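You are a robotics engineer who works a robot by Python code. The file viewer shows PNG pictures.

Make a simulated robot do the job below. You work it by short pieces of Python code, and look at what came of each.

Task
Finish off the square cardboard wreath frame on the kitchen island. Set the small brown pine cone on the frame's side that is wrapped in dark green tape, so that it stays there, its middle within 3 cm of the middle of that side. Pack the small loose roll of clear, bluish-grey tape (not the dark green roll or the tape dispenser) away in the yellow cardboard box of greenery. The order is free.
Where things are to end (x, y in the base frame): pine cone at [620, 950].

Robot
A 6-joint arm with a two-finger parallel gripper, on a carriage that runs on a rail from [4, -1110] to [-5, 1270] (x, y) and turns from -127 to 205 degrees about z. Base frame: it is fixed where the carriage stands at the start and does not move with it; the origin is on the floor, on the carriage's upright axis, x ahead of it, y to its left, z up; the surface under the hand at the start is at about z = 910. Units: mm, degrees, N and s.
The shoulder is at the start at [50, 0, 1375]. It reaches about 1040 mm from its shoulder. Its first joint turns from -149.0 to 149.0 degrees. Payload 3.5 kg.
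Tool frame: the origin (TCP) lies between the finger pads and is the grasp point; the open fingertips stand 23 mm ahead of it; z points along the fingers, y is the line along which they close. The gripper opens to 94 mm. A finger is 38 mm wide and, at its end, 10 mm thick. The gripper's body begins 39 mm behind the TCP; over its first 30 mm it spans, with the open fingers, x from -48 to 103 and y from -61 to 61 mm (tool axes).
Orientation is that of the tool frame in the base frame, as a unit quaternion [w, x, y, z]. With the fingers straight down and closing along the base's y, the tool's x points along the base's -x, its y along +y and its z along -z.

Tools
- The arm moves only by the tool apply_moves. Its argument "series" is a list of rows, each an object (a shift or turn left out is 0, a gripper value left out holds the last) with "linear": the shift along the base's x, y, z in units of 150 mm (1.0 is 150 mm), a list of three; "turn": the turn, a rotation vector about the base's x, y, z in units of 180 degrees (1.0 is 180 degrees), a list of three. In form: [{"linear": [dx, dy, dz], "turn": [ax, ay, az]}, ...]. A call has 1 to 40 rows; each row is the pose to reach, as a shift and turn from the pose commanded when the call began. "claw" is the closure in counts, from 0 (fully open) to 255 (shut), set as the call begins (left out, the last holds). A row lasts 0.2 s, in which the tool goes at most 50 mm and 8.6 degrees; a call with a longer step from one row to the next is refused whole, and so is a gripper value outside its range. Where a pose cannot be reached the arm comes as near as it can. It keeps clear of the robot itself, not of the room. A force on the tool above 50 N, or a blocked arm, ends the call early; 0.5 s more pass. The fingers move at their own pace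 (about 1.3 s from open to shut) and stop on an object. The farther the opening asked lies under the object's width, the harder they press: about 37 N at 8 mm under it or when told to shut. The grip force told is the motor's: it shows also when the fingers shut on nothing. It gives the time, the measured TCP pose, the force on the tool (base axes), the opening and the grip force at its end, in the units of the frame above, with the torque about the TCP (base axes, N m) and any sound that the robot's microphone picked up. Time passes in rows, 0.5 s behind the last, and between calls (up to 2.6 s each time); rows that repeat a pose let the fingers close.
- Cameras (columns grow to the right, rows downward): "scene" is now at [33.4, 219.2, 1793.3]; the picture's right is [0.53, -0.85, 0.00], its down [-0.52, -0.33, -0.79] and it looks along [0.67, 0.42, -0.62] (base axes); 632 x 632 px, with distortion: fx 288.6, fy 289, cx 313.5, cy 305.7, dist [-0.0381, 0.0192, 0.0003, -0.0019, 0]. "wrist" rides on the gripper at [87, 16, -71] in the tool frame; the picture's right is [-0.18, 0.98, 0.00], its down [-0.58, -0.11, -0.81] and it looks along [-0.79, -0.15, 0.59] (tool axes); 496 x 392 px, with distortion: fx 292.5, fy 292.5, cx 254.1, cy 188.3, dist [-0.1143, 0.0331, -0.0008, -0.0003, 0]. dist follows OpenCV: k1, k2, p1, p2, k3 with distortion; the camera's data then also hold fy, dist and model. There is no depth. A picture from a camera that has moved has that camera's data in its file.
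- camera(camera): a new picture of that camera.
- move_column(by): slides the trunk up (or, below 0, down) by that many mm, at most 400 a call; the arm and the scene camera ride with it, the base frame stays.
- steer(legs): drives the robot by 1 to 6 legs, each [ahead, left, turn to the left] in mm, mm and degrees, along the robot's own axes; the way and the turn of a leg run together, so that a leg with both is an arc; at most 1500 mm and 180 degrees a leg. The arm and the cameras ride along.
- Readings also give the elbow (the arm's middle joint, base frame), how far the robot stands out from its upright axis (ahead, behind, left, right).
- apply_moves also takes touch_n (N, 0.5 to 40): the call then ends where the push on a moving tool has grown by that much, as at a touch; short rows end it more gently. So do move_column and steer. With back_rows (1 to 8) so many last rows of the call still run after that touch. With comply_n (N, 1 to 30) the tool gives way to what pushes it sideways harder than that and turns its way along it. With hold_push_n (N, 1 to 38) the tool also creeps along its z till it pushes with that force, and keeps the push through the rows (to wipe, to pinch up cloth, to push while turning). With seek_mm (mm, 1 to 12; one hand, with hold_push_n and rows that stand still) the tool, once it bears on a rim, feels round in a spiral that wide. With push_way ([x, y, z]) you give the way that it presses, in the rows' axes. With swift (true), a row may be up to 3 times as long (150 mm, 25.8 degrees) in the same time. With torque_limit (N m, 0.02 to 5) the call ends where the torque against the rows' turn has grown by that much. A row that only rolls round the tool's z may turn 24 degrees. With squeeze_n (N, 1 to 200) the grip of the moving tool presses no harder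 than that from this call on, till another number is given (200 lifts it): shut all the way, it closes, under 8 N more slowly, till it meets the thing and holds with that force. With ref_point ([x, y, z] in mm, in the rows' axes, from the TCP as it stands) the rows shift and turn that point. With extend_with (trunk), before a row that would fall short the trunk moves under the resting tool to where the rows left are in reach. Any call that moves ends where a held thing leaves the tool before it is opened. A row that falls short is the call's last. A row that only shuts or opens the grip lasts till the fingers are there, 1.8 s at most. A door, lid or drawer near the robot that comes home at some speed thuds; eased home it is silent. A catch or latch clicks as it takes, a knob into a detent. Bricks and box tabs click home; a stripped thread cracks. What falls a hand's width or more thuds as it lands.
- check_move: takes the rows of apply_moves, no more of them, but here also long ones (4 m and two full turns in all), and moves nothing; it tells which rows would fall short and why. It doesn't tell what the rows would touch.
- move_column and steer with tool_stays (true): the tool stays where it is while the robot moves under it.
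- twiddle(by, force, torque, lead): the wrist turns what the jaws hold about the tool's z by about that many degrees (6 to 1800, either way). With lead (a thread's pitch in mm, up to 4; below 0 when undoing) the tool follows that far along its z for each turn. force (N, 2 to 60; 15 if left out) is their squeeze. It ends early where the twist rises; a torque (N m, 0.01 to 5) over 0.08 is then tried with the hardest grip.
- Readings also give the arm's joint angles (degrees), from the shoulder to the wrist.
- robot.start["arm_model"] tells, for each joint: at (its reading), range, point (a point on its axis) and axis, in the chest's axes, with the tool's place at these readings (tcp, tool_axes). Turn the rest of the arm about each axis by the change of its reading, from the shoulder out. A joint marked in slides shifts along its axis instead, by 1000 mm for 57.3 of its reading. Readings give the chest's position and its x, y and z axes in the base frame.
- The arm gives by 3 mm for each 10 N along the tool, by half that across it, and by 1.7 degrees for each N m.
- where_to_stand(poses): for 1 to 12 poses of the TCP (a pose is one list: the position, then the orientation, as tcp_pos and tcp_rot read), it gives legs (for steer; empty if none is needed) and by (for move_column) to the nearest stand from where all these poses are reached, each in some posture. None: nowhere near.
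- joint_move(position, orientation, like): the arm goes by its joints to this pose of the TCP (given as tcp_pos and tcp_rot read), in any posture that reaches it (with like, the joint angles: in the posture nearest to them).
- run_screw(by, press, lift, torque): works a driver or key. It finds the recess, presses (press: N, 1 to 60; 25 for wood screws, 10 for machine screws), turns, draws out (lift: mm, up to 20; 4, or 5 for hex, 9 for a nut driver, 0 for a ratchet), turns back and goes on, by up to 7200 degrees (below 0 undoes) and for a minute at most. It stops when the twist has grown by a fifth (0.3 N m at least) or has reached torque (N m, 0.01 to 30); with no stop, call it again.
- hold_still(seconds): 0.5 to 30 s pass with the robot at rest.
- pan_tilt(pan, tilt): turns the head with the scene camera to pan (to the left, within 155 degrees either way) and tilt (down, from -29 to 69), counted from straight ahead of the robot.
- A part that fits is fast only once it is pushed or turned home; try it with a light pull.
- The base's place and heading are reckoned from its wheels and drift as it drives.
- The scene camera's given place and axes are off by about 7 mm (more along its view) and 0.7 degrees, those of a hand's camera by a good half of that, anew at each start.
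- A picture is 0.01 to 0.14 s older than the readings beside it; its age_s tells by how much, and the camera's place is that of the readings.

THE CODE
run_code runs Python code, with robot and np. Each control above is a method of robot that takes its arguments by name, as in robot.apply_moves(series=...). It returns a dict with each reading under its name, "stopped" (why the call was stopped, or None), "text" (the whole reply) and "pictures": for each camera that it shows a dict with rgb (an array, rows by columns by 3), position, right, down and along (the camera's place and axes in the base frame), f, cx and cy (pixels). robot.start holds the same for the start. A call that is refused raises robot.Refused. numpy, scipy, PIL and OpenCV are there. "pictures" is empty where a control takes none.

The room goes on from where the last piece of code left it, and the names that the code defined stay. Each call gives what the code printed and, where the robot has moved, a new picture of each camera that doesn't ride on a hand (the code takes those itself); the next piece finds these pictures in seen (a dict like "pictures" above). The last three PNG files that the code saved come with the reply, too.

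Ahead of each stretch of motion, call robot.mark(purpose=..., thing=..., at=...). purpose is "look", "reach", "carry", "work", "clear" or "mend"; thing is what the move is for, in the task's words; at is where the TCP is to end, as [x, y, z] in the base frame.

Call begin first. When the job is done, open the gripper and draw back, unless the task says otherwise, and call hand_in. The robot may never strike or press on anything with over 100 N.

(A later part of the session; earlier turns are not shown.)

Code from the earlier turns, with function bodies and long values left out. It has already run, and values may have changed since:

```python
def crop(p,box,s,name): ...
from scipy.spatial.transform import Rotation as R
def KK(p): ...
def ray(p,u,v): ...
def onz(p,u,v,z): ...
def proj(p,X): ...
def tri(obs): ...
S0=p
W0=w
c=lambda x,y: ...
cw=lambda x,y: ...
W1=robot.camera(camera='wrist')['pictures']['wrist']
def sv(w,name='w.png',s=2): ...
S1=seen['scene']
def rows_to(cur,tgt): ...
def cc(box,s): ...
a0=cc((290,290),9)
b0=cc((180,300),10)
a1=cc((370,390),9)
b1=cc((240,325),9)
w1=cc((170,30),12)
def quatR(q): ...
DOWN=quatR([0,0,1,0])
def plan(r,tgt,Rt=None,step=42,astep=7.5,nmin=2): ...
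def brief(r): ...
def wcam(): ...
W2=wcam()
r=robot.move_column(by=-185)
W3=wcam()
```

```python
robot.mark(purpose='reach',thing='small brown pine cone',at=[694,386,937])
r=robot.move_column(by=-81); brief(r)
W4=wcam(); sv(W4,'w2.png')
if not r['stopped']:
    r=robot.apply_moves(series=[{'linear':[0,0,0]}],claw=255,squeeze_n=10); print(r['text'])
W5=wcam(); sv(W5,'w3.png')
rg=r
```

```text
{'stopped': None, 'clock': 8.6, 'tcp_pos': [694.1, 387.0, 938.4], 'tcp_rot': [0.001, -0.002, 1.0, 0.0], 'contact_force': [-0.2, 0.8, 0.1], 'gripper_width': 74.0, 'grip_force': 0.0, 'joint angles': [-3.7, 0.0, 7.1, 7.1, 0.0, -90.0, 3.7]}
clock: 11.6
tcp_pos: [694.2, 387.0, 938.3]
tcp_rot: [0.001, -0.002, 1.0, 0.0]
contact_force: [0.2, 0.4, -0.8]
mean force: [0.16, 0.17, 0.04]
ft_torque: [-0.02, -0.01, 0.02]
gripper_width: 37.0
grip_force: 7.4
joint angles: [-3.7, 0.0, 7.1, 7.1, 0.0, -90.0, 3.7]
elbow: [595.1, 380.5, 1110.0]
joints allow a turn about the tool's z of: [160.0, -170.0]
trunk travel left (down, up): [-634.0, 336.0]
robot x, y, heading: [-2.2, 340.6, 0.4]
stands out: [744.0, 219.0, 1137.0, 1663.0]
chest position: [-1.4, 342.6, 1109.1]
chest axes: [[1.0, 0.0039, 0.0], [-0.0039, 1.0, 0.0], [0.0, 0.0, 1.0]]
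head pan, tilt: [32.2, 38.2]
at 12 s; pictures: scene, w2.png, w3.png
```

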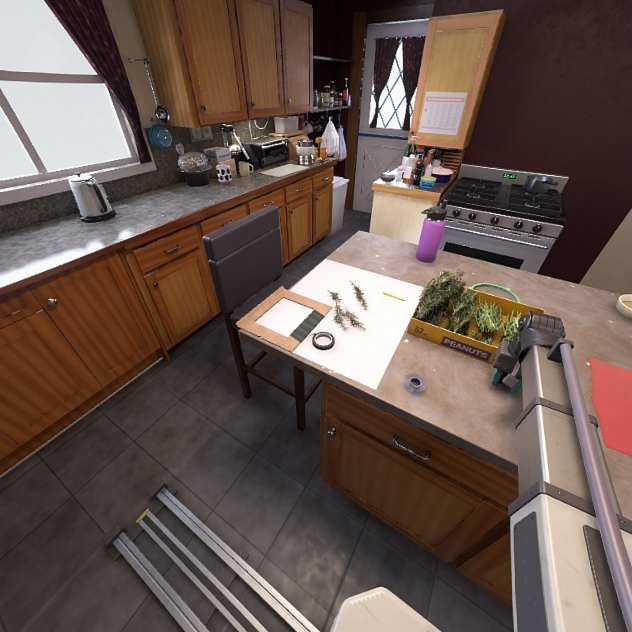

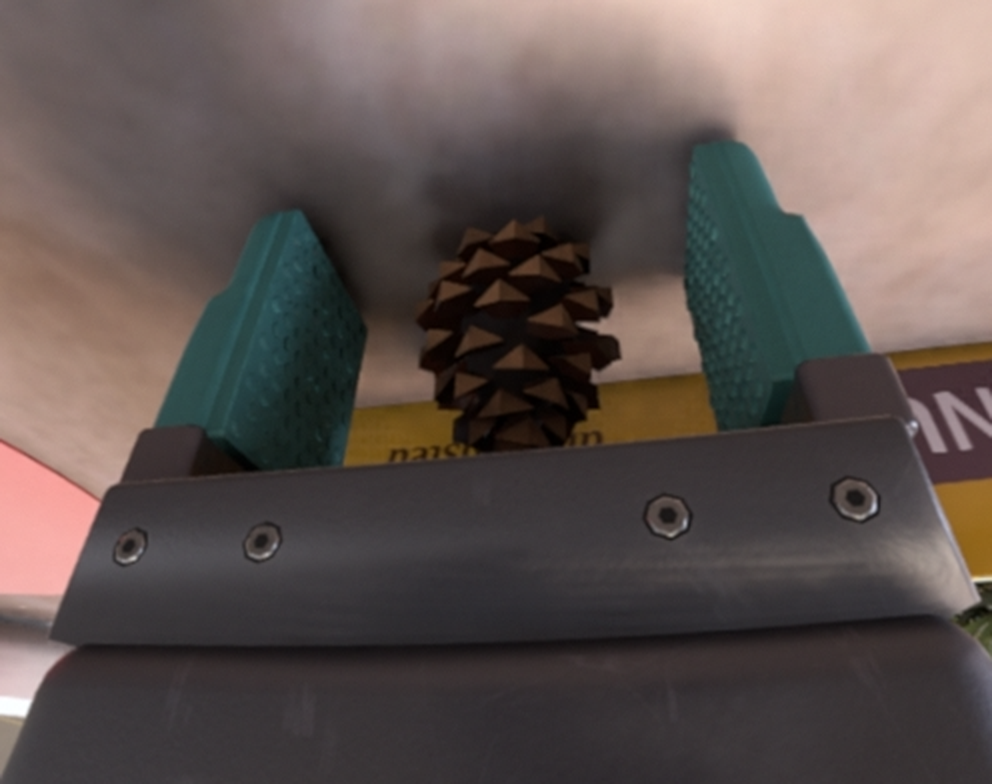

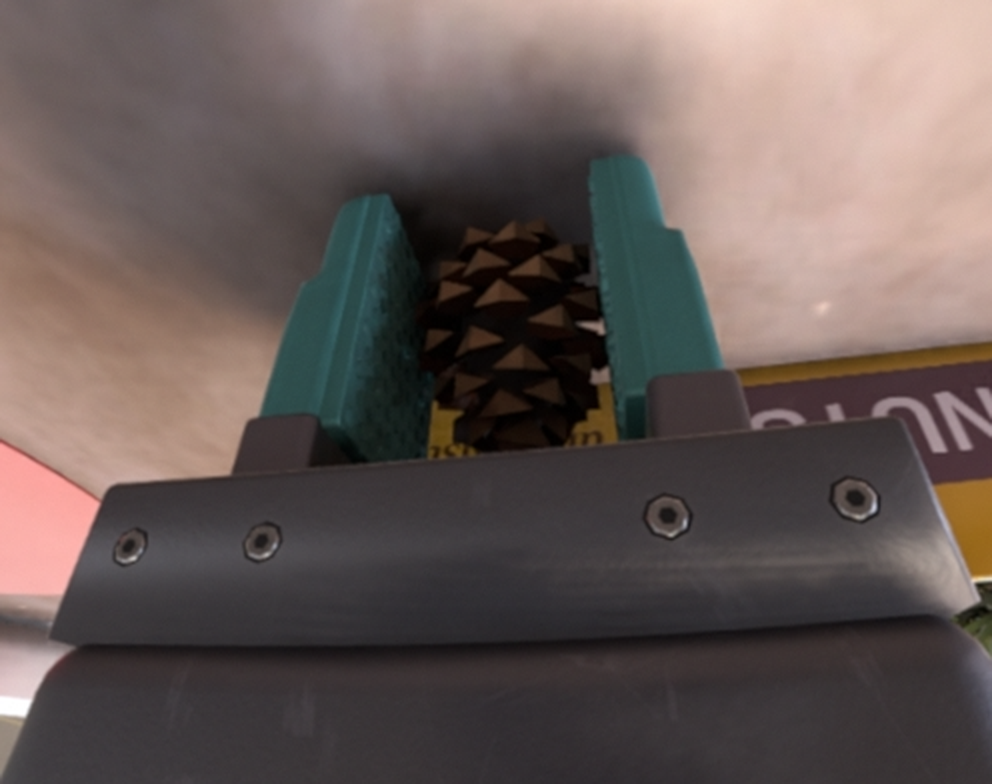

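```python
S3=seen['scene']
robot.mark(purpose='carry',thing='small brown pine cone',at=[608,946,943])
r=robot.move_column(by=70); brief(r)
assert not r['stopped'] and r['gripper_width']>30
rows=plan(r,(608,946),DOWN)
print(robot.check_move(series=rows)['text'])
r=robot.apply_moves(series=rows); brief(r)
W6=wcam(); sv(W6,'w3.png')
```

```text
{'stopped': 'the held thing left the tool; the commanded pose is now the measured one', 'clock': 13.5, 'tcp_pos': [694.7, 386.2, 1006.5], 'tcp_rot': [0.001, -0.002, 1.0, 0.0], 'contact_force': [-0.3, -0.3, -0.3], 'gripper_width': 26.7, 'grip_force': 0.1, 'joint angles': [-3.7, 0.0, 7.1, 7.1, 0.0, -90.0, 3.7]}
Traceback (most recent call last):
  File "code9", line 5, in <module>
    assert not r['stopped'] and r['gripper_width']>30
           ^^^^^^^^^^^^^^^^^^^^^^^^^^^^^^^^^^^^^^^^^^
AssertionError
at 14 s; pictures: scene
```

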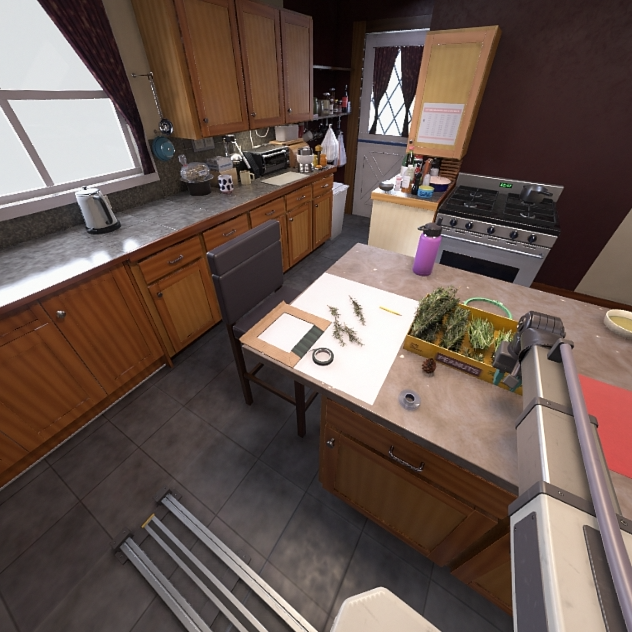

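```python
print(r['text'])
S4=seen['scene']
crop(S4,(385,335,475,415),12,'a.png')
q=robot.camera(camera='scene'); S5=q['pictures']['scene']; print(q['text'])
crop(S5,(385,335,475,415),12,'b.png')
W6=wcam(); sv(W6,'w3.png')
print(onz(S5,429,366,927))
```

```text
clock: 13.5
tcp_pos: [694.7, 386.2, 1006.5]
tcp_rot: [0.001, -0.002, 1.0, 0.0]
contact_force: [-0.3, -0.3, -0.3]
ft_torque: [-0.01, 0.0, 0.01]
gripper_width: 26.7
grip_force: 0.1
joint angles: [-3.7, 0.0, 7.1, 7.1, 0.0, -90.0, 3.7]
elbow: [595.2, 378.1, 1177.8]
trunk travel left (down, up): [-704.0, 266.0]
robot x, y, heading: [-2.2, 340.6, 0.4]
stands out: [744.0, 219.0, 1137.0, 1663.0]
chest position: [-2.2, 343.8, 1179.3]
chest axes: [[1.0, 0.0039, 0.0], [-0.0039, 1.0, 0.0], [0.0, 0.0, 1.0]]
head pan, tilt: [32.2, 38.2]
stopped: the held thing left the tool; the commanded pose is now the measured one
taken
[689.7 570.1 927. ]
at 15 s; pictures: a.png, b.png, w3.png
```

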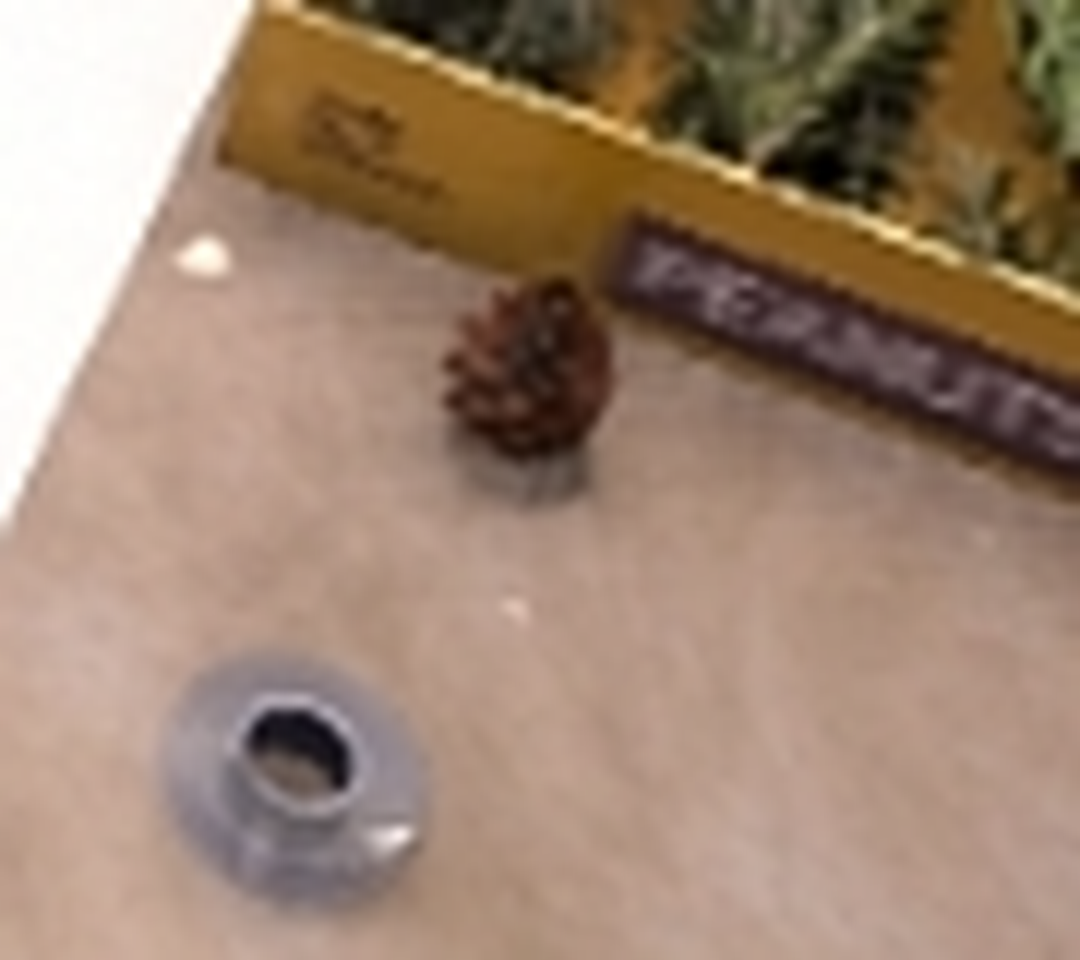

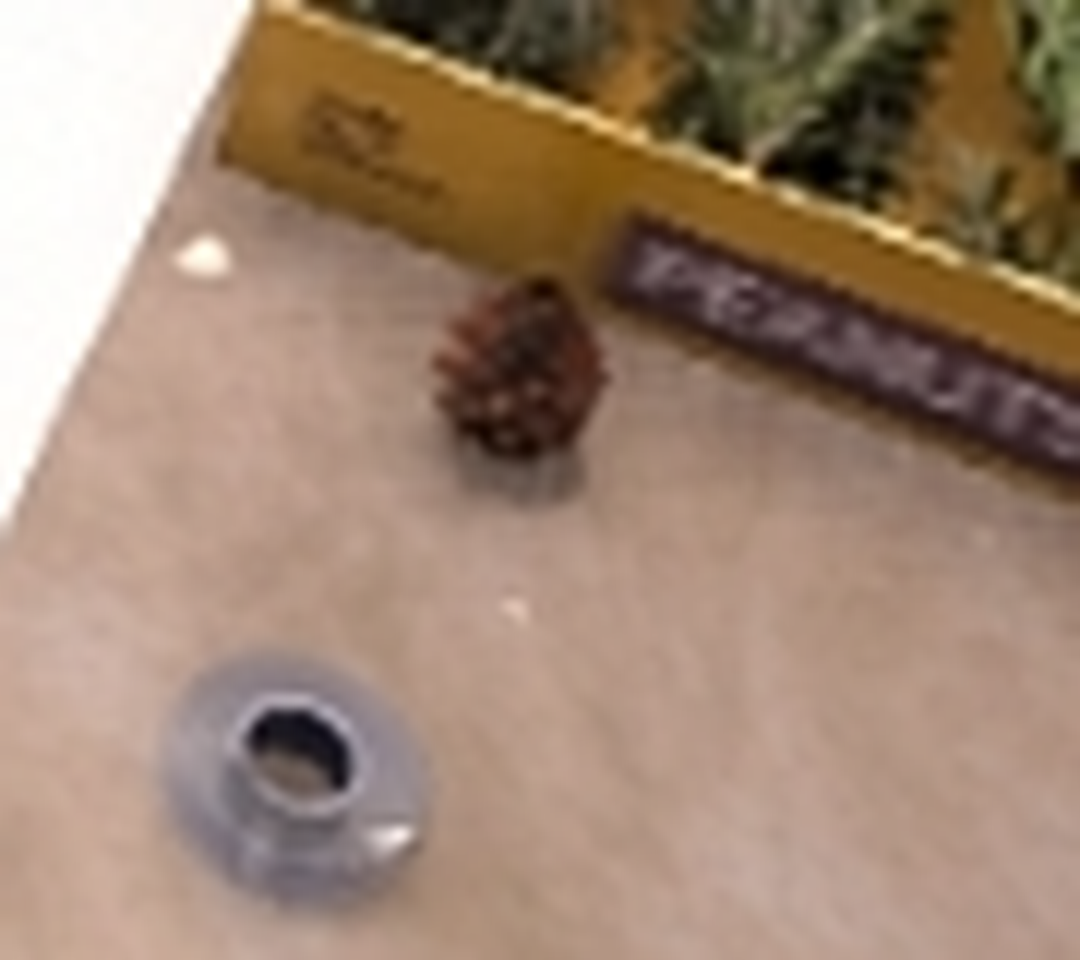

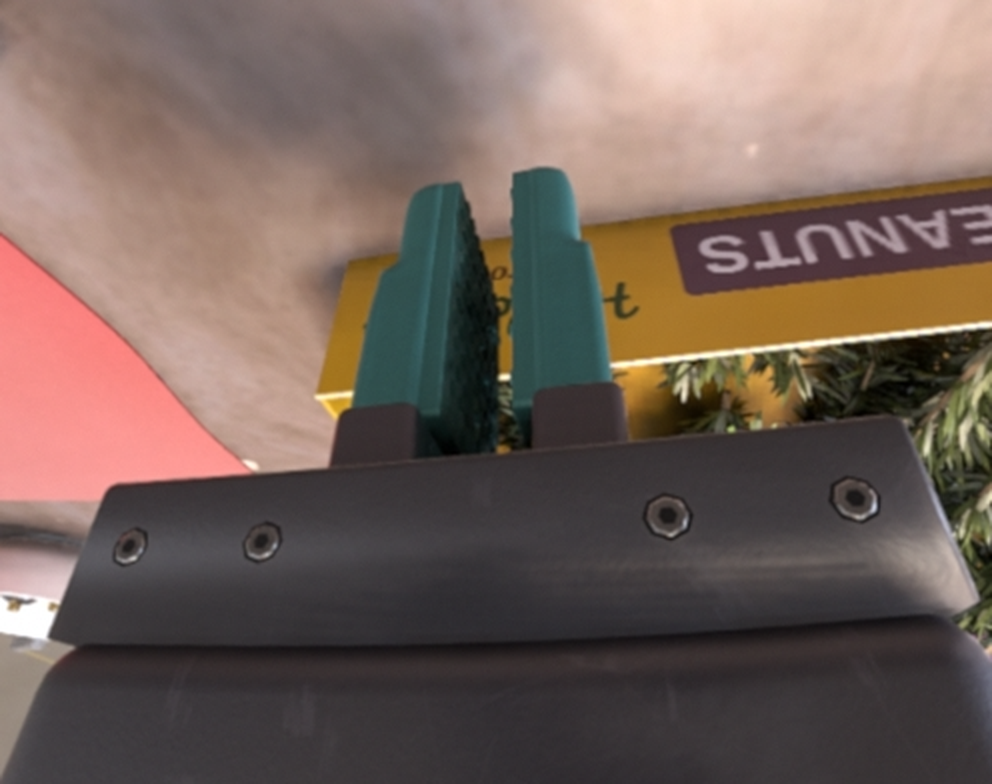

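```python
S6=robot.camera(camera='scene')['pictures']['scene']
crop(S6,(410,348,450,388),24,'b.png')
crop(S5,(410,348,450,388),24,'a.png')
C=onz(S6,428,366,927);print(C)
for d in ([0,0,0],[0,0,28],[28,0,0],[0,28,0],[0,0,-20]): print(d,(proj(S6,C+d)[0]-[410,348]+.5)*24)
```

```text
[688.1 572.6 927. ]
[0, 0, 0] [443.4 444.1]
[0, 0, 28] [500.3 293.4]
[28, 0, 0] [502.8 298.2]
[0, 28, 0] [221.8 352.3]
[0, 0, -20] [404. 548.]
at 15 s; pictures: b.png, a.png
```

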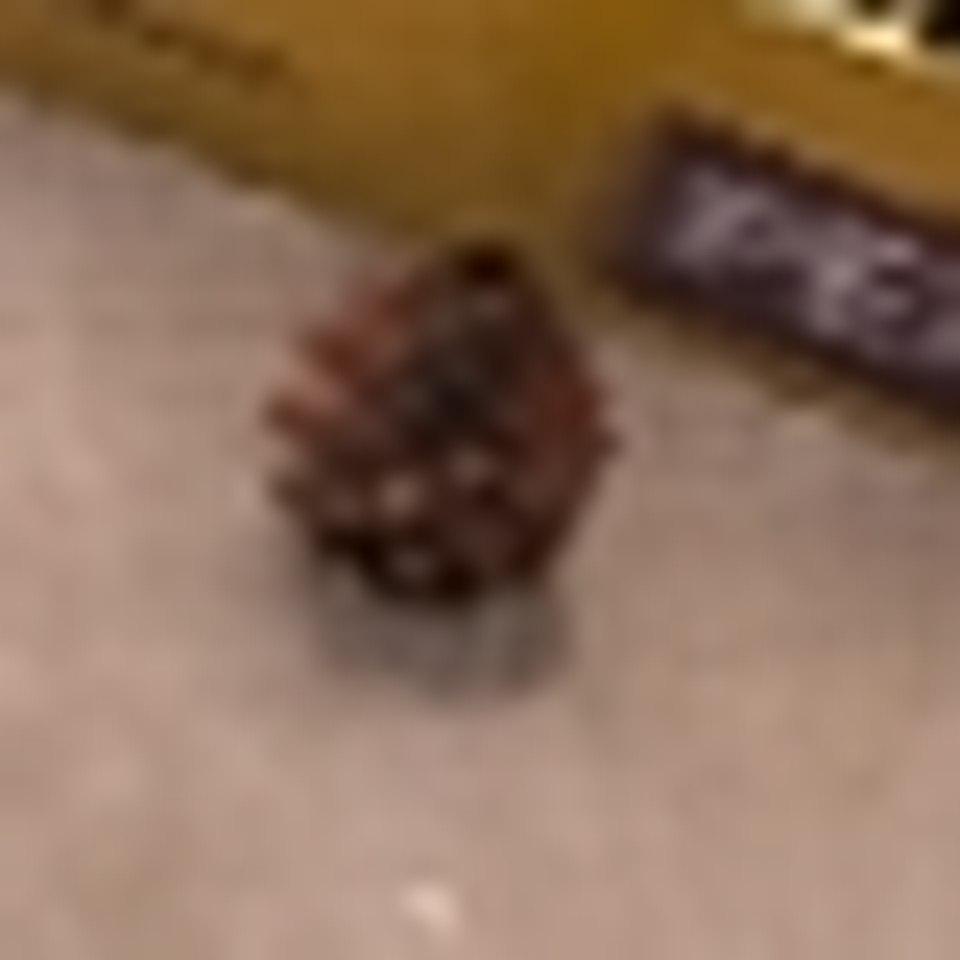

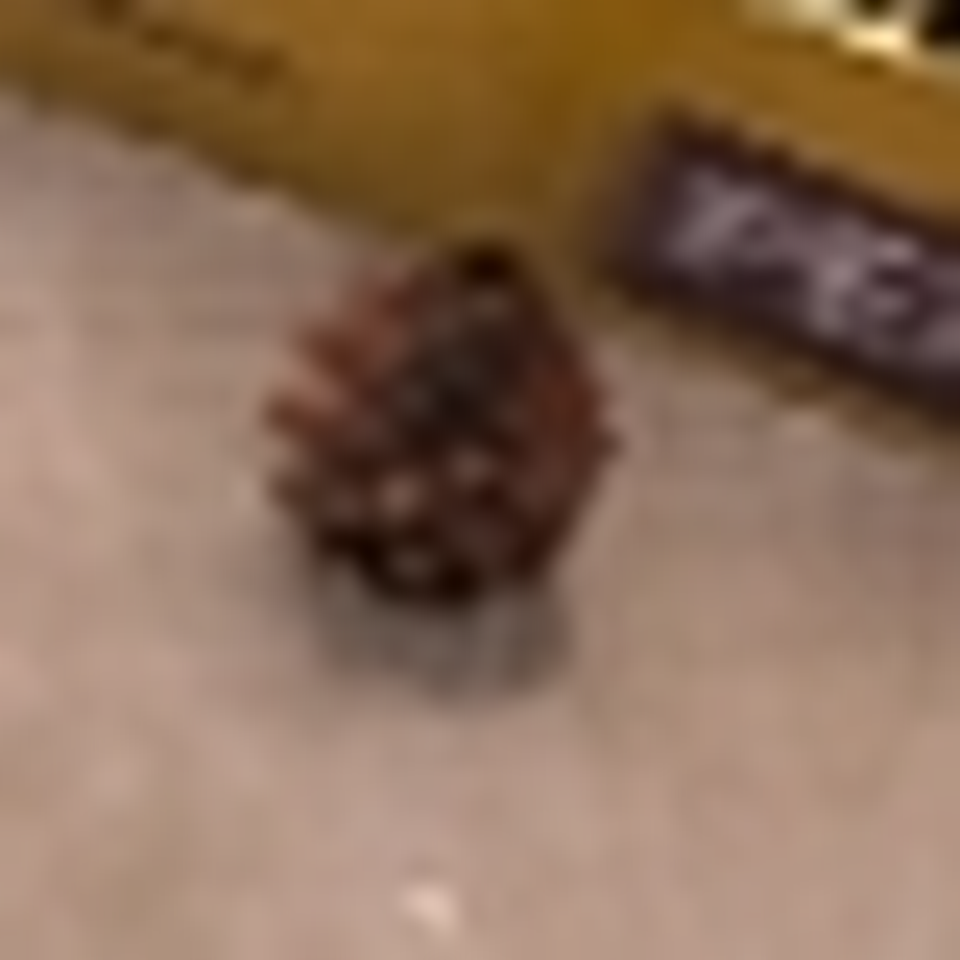

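```python
robot.mark(purpose='mend',thing='small brown pine cone',at=[691,573,934])
r=robot.apply_moves(series=plan(r,(691,573),DOWN),claw=55,squeeze_n=200); brief(r)
W7=wcam(); sv(W7,'w3.png')
```

```text
{'stopped': None, 'clock': 16.6, 'tcp_pos': [689.6, 575.1, 1007.7], 'tcp_rot': [0.0, -0.002, 1.0, -0.003], 'contact_force': [-0.6, 0.3, -0.4], 'gripper_width': 73.7, 'grip_force': 0.1, 'joint angles': [-19.7, 0.0, 8.1, 8.1, -0.3, -90.1, 19.8]}
at 17 s; pictures: scene, w3.png
```

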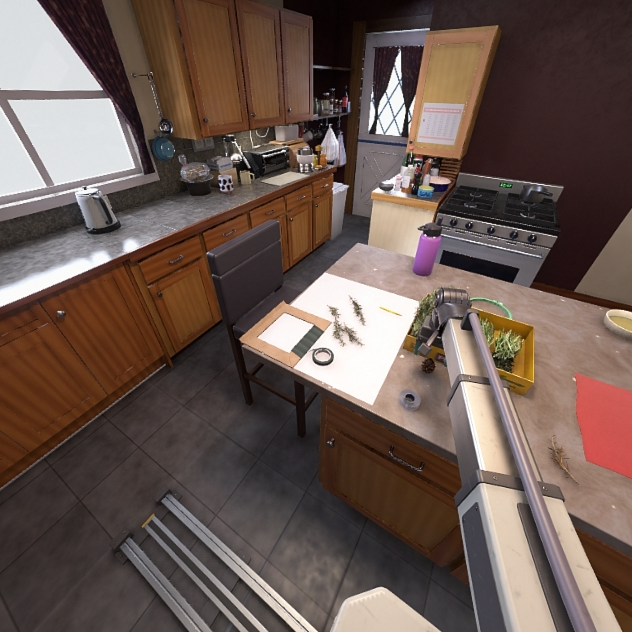

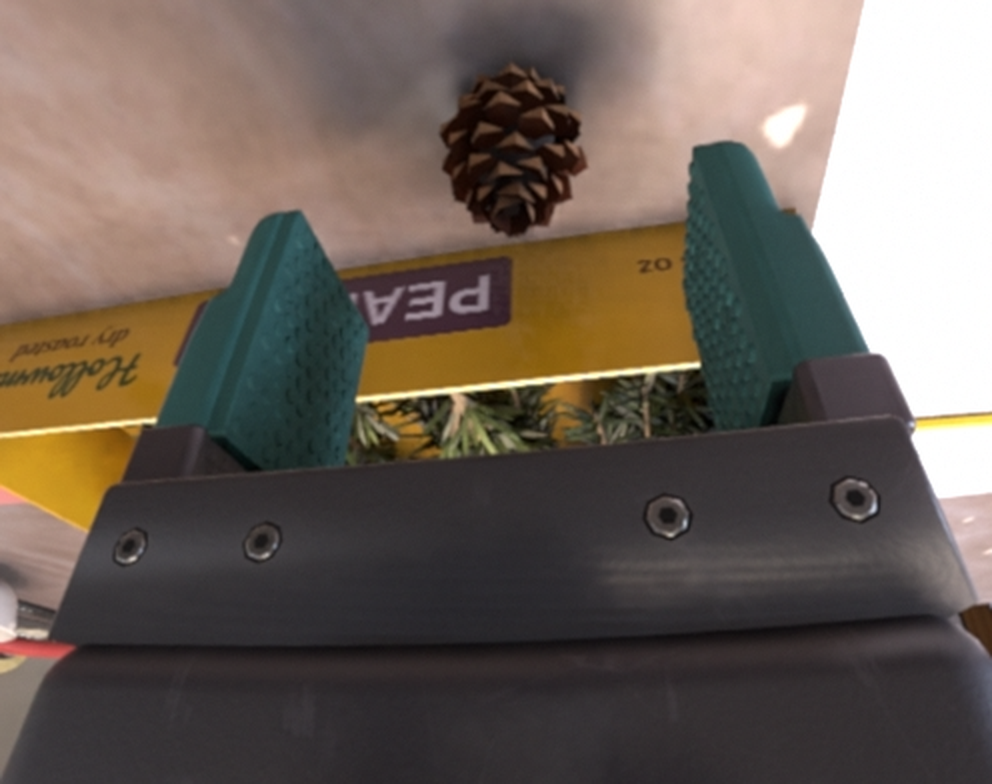

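```python
for z in (929,): print(z,onz(W7,*cw(441,146),z),onz(W7,*cw(586,150),z),onz(W7,*cw(513,150),z))
print(onz(W7,*cw(514,218),958), onz(W3,*cw(516,181),958))
print('wall',onz(W7,*cw(516,383),971))
```

```text
929 [689.9 553.7 929. ] [698.4 593.7 929. ] [694.9 573.4 929. ]
[696.  573.4 958. ] [697.9 386.8 958. ]
wall [748.4 564.8 971. ]
at 17 s; pictures: none, as the robot has not moved
```

```python
robot.mark(purpose='mend',thing='small brown pine cone',at=[694,573.5,934])
r=robot.apply_moves(series=[{'linear':[3.5/150,-0.5/150,0]}]); brief(r)
r=robot.move_column(by=933.5-r['tcp_pos'][2]); brief(r)
W8=wcam(); sv(W8,'w2.png')
if not r['stopped']:
    r=robot.apply_moves(series=[{'linear':[0,0,0]}],claw=255,squeeze_n=22); print(r['text'])
W9=wcam(); sv(W9,'w3.png')
rg=r
```

```text
{'stopped': None, 'clock': 17.2, 'tcp_pos': [693.4, 572.9, 1006.7], 'tcp_rot': [0.0, -0.003, 1.0, -0.002], 'contact_force': [-0.5, 0.2, 0.6], 'gripper_width': 73.7, 'grip_force': 0.0, 'joint angles': [-19.5, 0.0, 8.2, 8.2, -0.2, -90.1, 19.5]}
{'stopped': 'the force on the tool passed its limit at 78 N (the readings are from after the stop); the commanded pose is now the measured one', 'clock': 18.9, 'tcp_pos': [693.9, 572.4, 932.9], 'tcp_rot': [0.0, -0.002, 1.0, -0.002], 'contact_force': [0.0, -0.2, 0.2], 'gripper_width': 73.7, 'grip_force': 0.1, 'joint angles': [-19.5, 0.0, 8.2, 8.2, -0.2, -90.1, 19.6]}
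at 19 s; hardest force stop 78 N; pictures: scene, w2.png, w3.png
```

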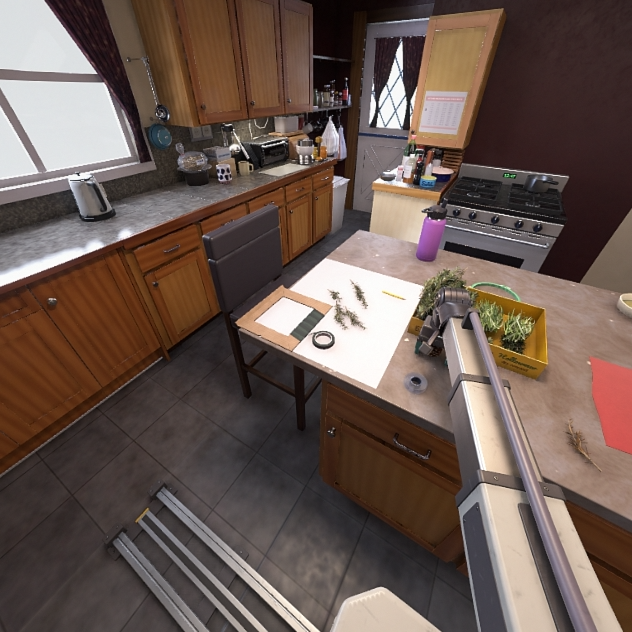

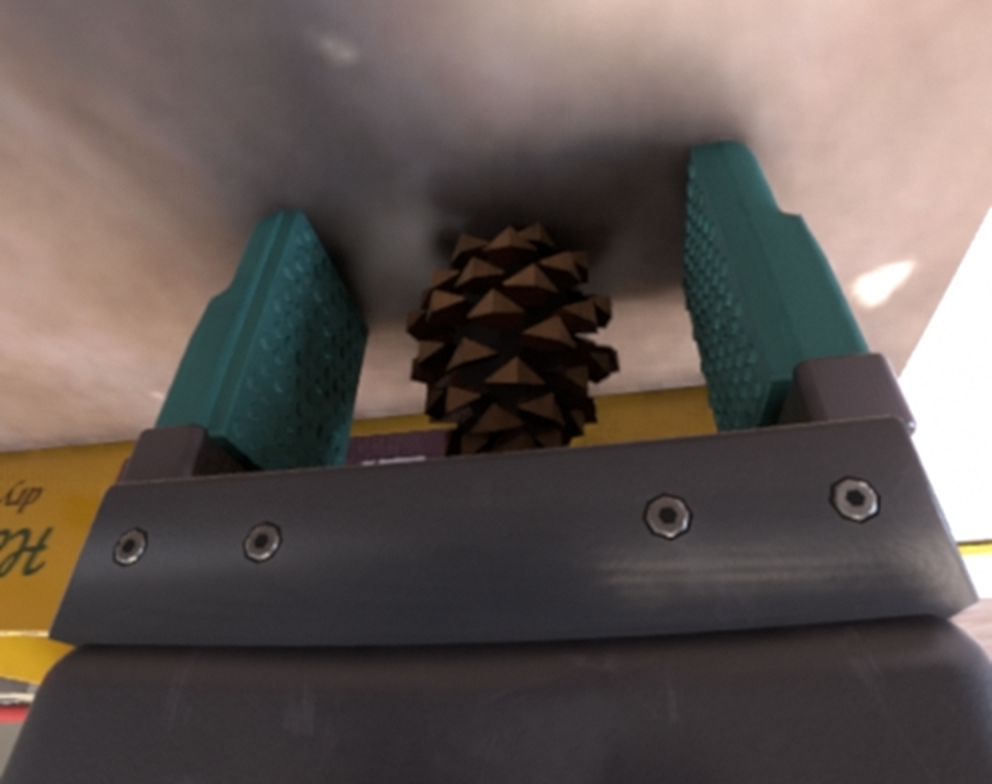

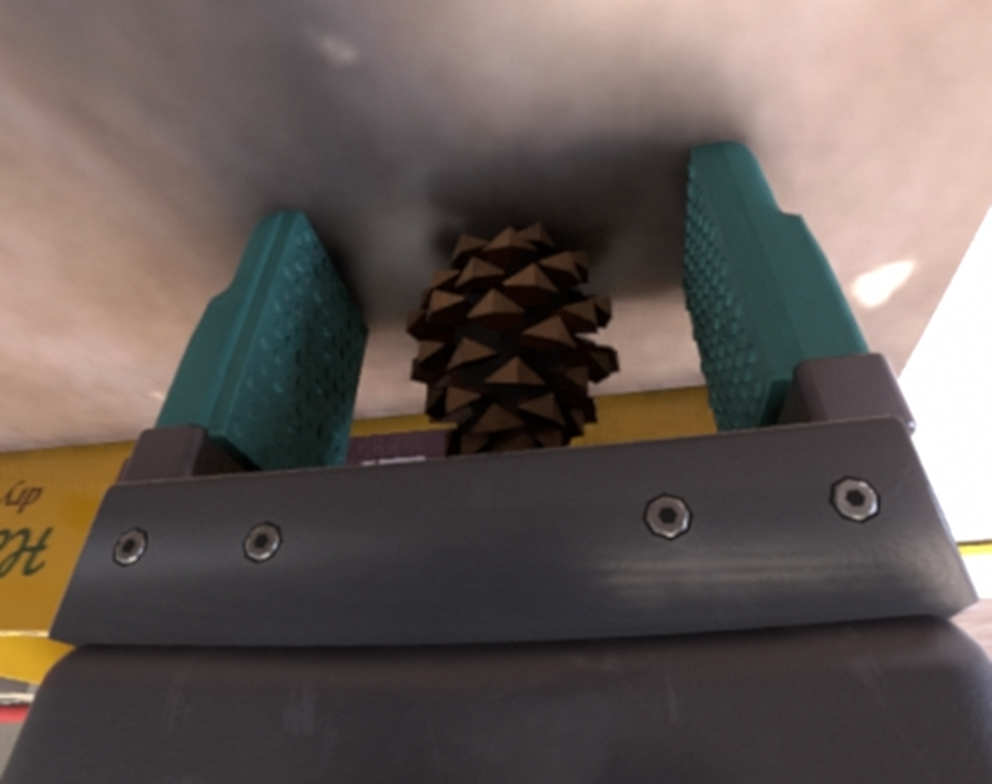

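```python
r=robot.apply_moves(series=[{'linear':[0,0,0]}],claw=255,squeeze_n=22); print(r['text'])
W9=wcam(); sv(W9,'w2.png')
rg=r
assert not r['stopped'] and r['gripper_width']>30 and r['grip_force']>10
robot.mark(purpose='carry',thing='small brown pine cone',at=[608,946,938])
r=robot.move_column(by=60); brief(r)
W10=wcam(); sv(W10,'w3.png')
```

```text
clock: 20.8
tcp_pos: [693.9, 572.4, 932.9]
tcp_rot: [0.0, -0.002, 1.0, -0.002]
contact_force: [-0.1, -0.4, 0.2]
mean force: [0.07, -0.16, 0.02]
ft_torque: [0.0, -0.01, 0.0]
gripper_width: 36.9
grip_force: 21.8
joint angles: [-19.5, 0.0, 8.2, 8.2, -0.2, -90.1, 19.6]
elbow: [598.6, 538.4, 1105.2]
joints allow a turn about the tool's z of: [150.0, -190.0]
trunk travel left (down, up): [-630.0, 340.0]
robot x, y, heading: [-2.2, 340.6, 0.4]
stands out: [744.0, 219.0, 1137.0, 1663.0]
chest position: [-0.5, 340.8, 1105.3]
chest axes: [[1.0, 0.0039, 0.0], [-0.0039, 1.0, 0.0], [0.0, 0.0, 1.0]]
head pan, tilt: [32.2, 38.2]
stops so far: 1, the hardest at 78 N
{'stopped': None, 'clock': 22.1, 'tcp_pos': [694.3, 572.5, 993.0], 'tcp_rot': [0.0, -0.002, 1.0, -0.002], 'contact_force': [0.1, 0.7, -0.7], 'gripper_width': 36.9, 'grip_force': 21.5, 'joint angles': [-19.5, 0.0, 8.2, 8.2, -0.2, -90.1, 19.6]}
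at 22 s; pictures: scene, w2.png, w3.png
```

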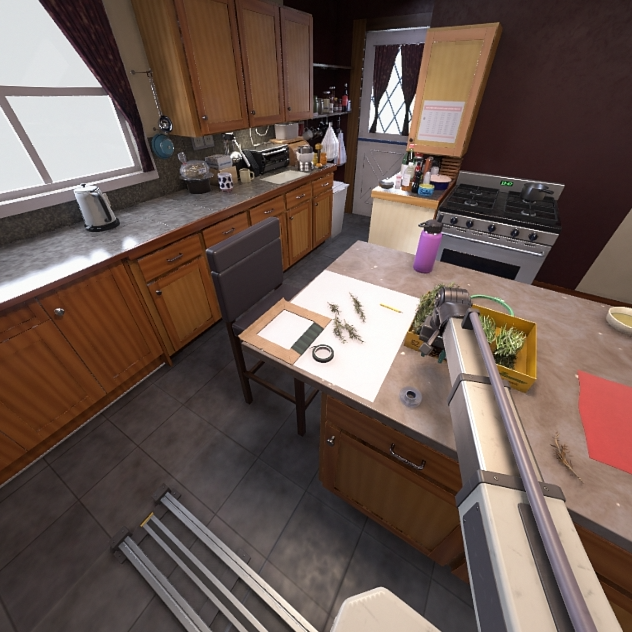

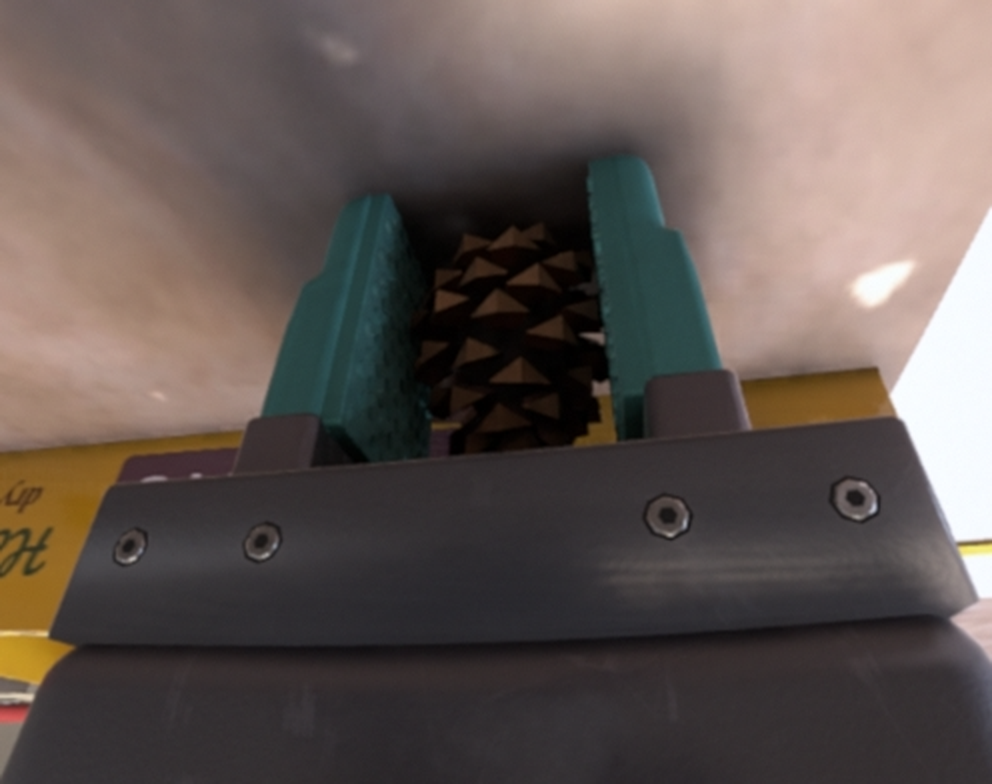

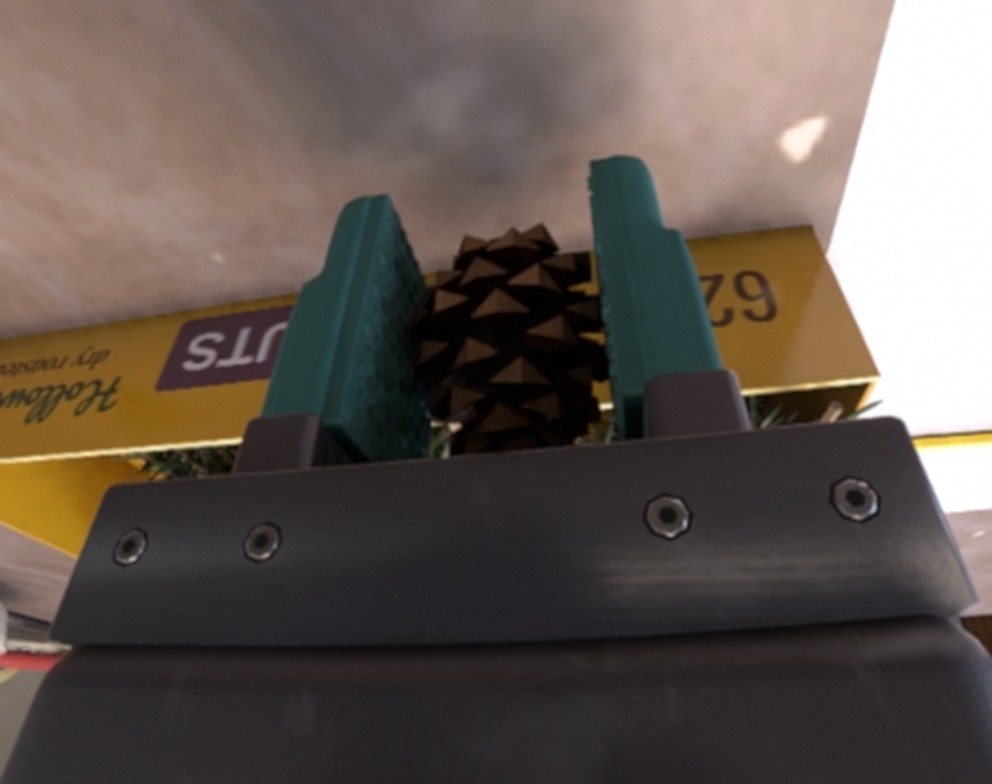

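```python
robot.mark(purpose='carry',thing='small brown pine cone',at=[608,946,938])
rows=plan(r,(609,945),DOWN,step=36)
t=robot.check_move(series=rows)['text']; print(t)
assert 'every row' in t
r=robot.apply_moves(series=rows); brief(r)
W11=wcam(); sv(W11,'w3.png')
```

```text
every row is in reach
{'stopped': None, 'clock': 25.8, 'tcp_pos': [609.6, 945.4, 992.6], 'tcp_rot': [0.0, -0.002, 1.0, -0.002], 'contact_force': [-0.1, -0.1, 1.1], 'gripper_width': 36.9, 'grip_force': 21.4, 'joint angles': [-46.9, 0.0, 12.1, 12.1, -0.1, -90.2, 47.0]}
at 26 s; pictures: scene, w3.png
```

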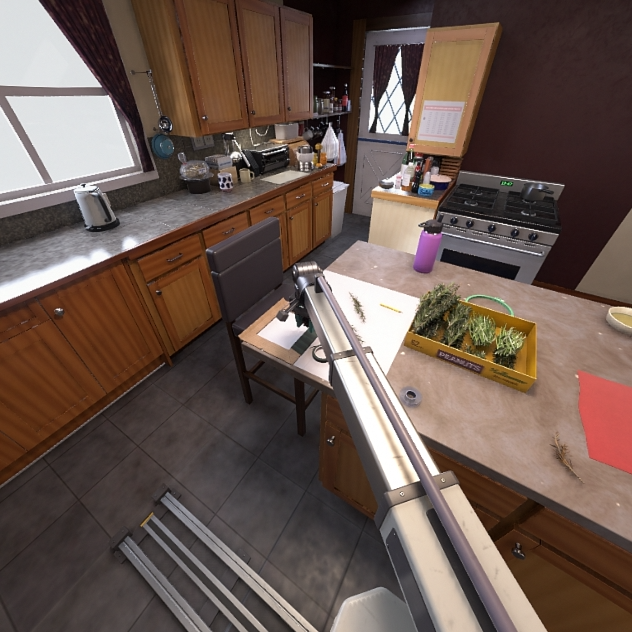

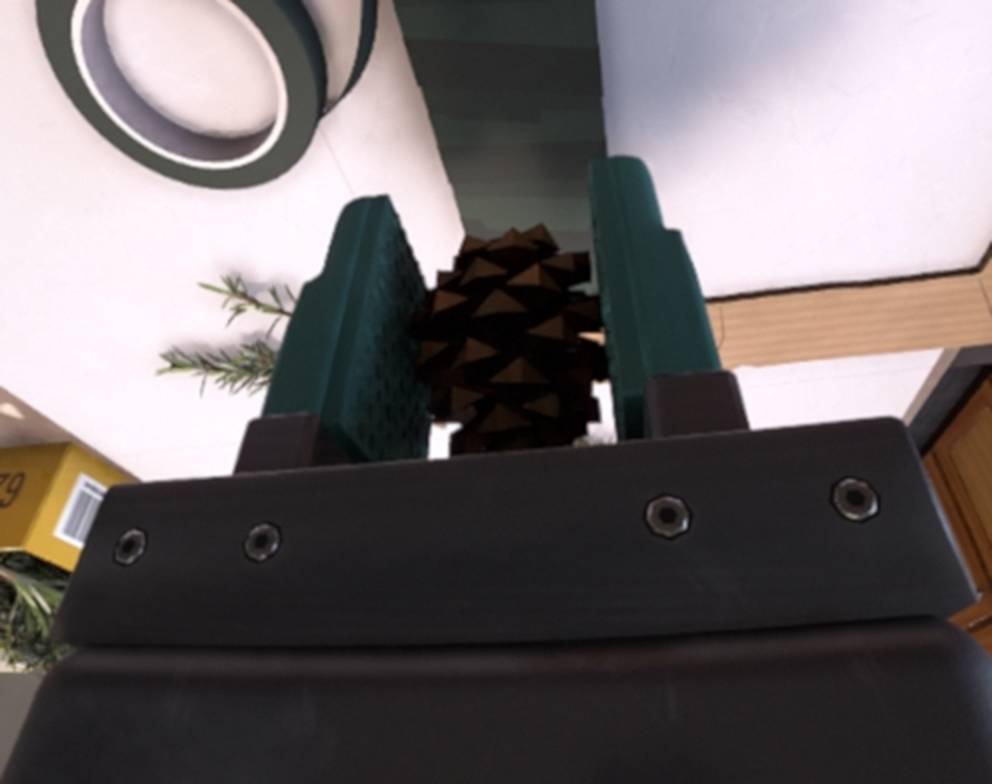

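```python
for z in (910,914):
  print(z)
  for n,xy in [('L0',(394,2)),('L1',(438,150)),('L2',(465,232)),('R0',(595,2)),('R1',(606,150)),('farin',(720,302)),('farin corner',(978,272)),('farout',(725,367)),('farout2',(943,348))]:
    print(n,onz(W11,*cw(*xy),z))
print(proj(W11,[609.6,945.4,913])*2+.5)
print(tri([(W11,*cw(978,272)),(S1,*b1(429,214)),(S0,*b0(474,206))]))
```

```text
910
L0 [571.4 923.7 910. ]
L1 [613.1 923.1 910. ]
L2 [644.5 923.5 910. ]
R0 [580.3 971.4 910. ]
R1 [621.9 971.4 910. ]
farin [ 694.1 1010.9  910. ]
farin corner [ 693.3 1108.1  910. ]
farout [ 736.8 1017.4  910. ]
farout2 [ 740.1 1113.4  910. ]
914
L0 [570.1 924.7 914. ]
L1 [610.7 924.1 914. ]
L2 [641.3 924.5 914. ]
R0 [578.8 971.2 914. ]
R1 [619.3 971.2 914. ]
farin [ 689.6 1009.6  914. ]
farin corner [ 688.8 1104.2  914. ]
farout [ 731.2 1016.   914. ]
farout2 [ 734.4 1109.4  914. ]
[[510.8 131.9]]
(array([ 665.8, 1086.7,  929.1]), [4.086710997715984, 3.3346372890477727, 4.375021433853416])
at 26 s; pictures: none, as the robot has not moved
```

```python
robot.mark(purpose='carry',thing='small brown pine cone',at=[610,946,936])
r=robot.move_column(by=-56.5,touch_n=2.5); print(r['text'])
W12=wcam(); sv(W12,'w3.png')
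```

```text
clock: 30.1
tcp_pos: [609.2, 944.8, 937.4]
tcp_rot: [0.0, -0.002, 1.0, -0.002]
contact_force: [-0.5, -0.6, 0.0]
ft_torque: [0.01, -0.05, 0.01]
gripper_width: 36.9
grip_force: 21.5
joint angles: [-46.9, 0.0, 12.1, 12.1, -0.1, -90.1, 47.0]
elbow: [537.9, 871.2, 1109.6]
trunk travel left (down, up): [-634.0, 336.0]
robot x, y, heading: [-2.2, 340.6, 0.4]
stands out: [665.0, 218.0, 1137.0, 1663.0]
chest position: [-1.1, 341.9, 1108.8]
chest axes: [[1.0, 0.0039, 0.0002], [-0.0039, 1.0, 0.0001], [-0.0002, -0.0001, 1.0]]
head pan, tilt: [32.2, 38.2]
stops so far: 1, the hardest at 78 N
stopped: the force on the tool changed by as much as was asked; the commanded pose is now the measured one
at 30 s; pictures: scene, w3.png
```

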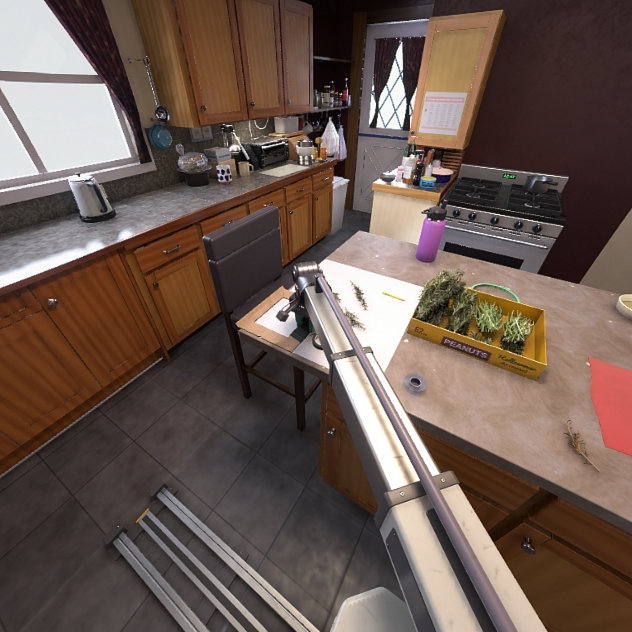

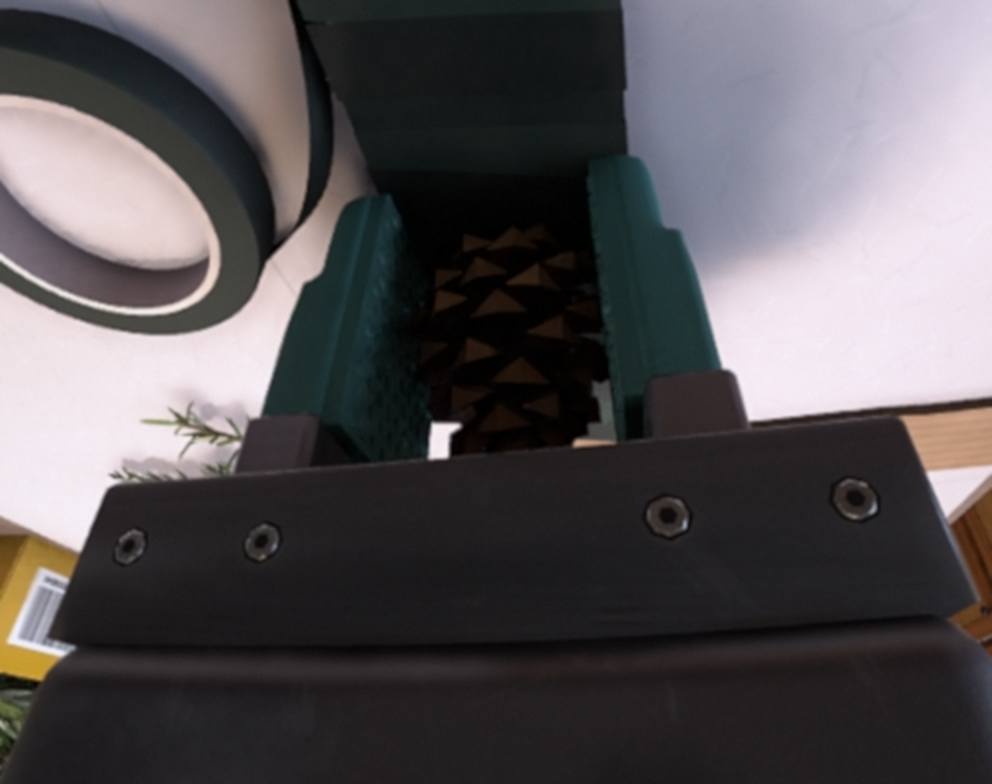

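```python
print(onz(W12,*cw(330,150),920),onz(W12,*cw(262,275),925))
robot.mark(purpose='clear',thing='small brown pine cone',at=[609,945,1017])
r=robot.apply_moves(series=[{'linear':[0,0,0]}],claw=110); brief(r)
W13=wcam(); sv(W13,'w2.png')
assert r['gripper_width']>48
r=robot.move_column(by=80); brief(r)
W14=wcam(); sv(W14,'w3.png')
```

```text
[570.7 921.2 920. ] [591.1 898.7 925. ]
{'stopped': None, 'clock': 30.9, 'tcp_pos': [609.4, 944.8, 937.3], 'tcp_rot': [0.0, -0.002, 1.0, -0.002], 'contact_force': [1.0, -0.1, 1.5], 'gripper_width': 53.8, 'grip_force': 0.0, 'joint angles': [-46.9, 0.0, 12.1, 12.1, -0.1, -90.1, 47.0]}
{'stopped': None, 'clock': 32.5, 'tcp_pos': [608.6, 945.5, 1016.9], 'tcp_rot': [0.0, -0.002, 1.0, -0.002], 'contact_force': [0.0, -0.4, -0.4], 'gripper_width': 53.8, 'grip_force': 0.1, 'joint angles': [-46.9, 0.0, 12.1, 12.1, -0.1, -90.2, 47.0]}
at 32 s; pictures: scene, w2.png, w3.png
```

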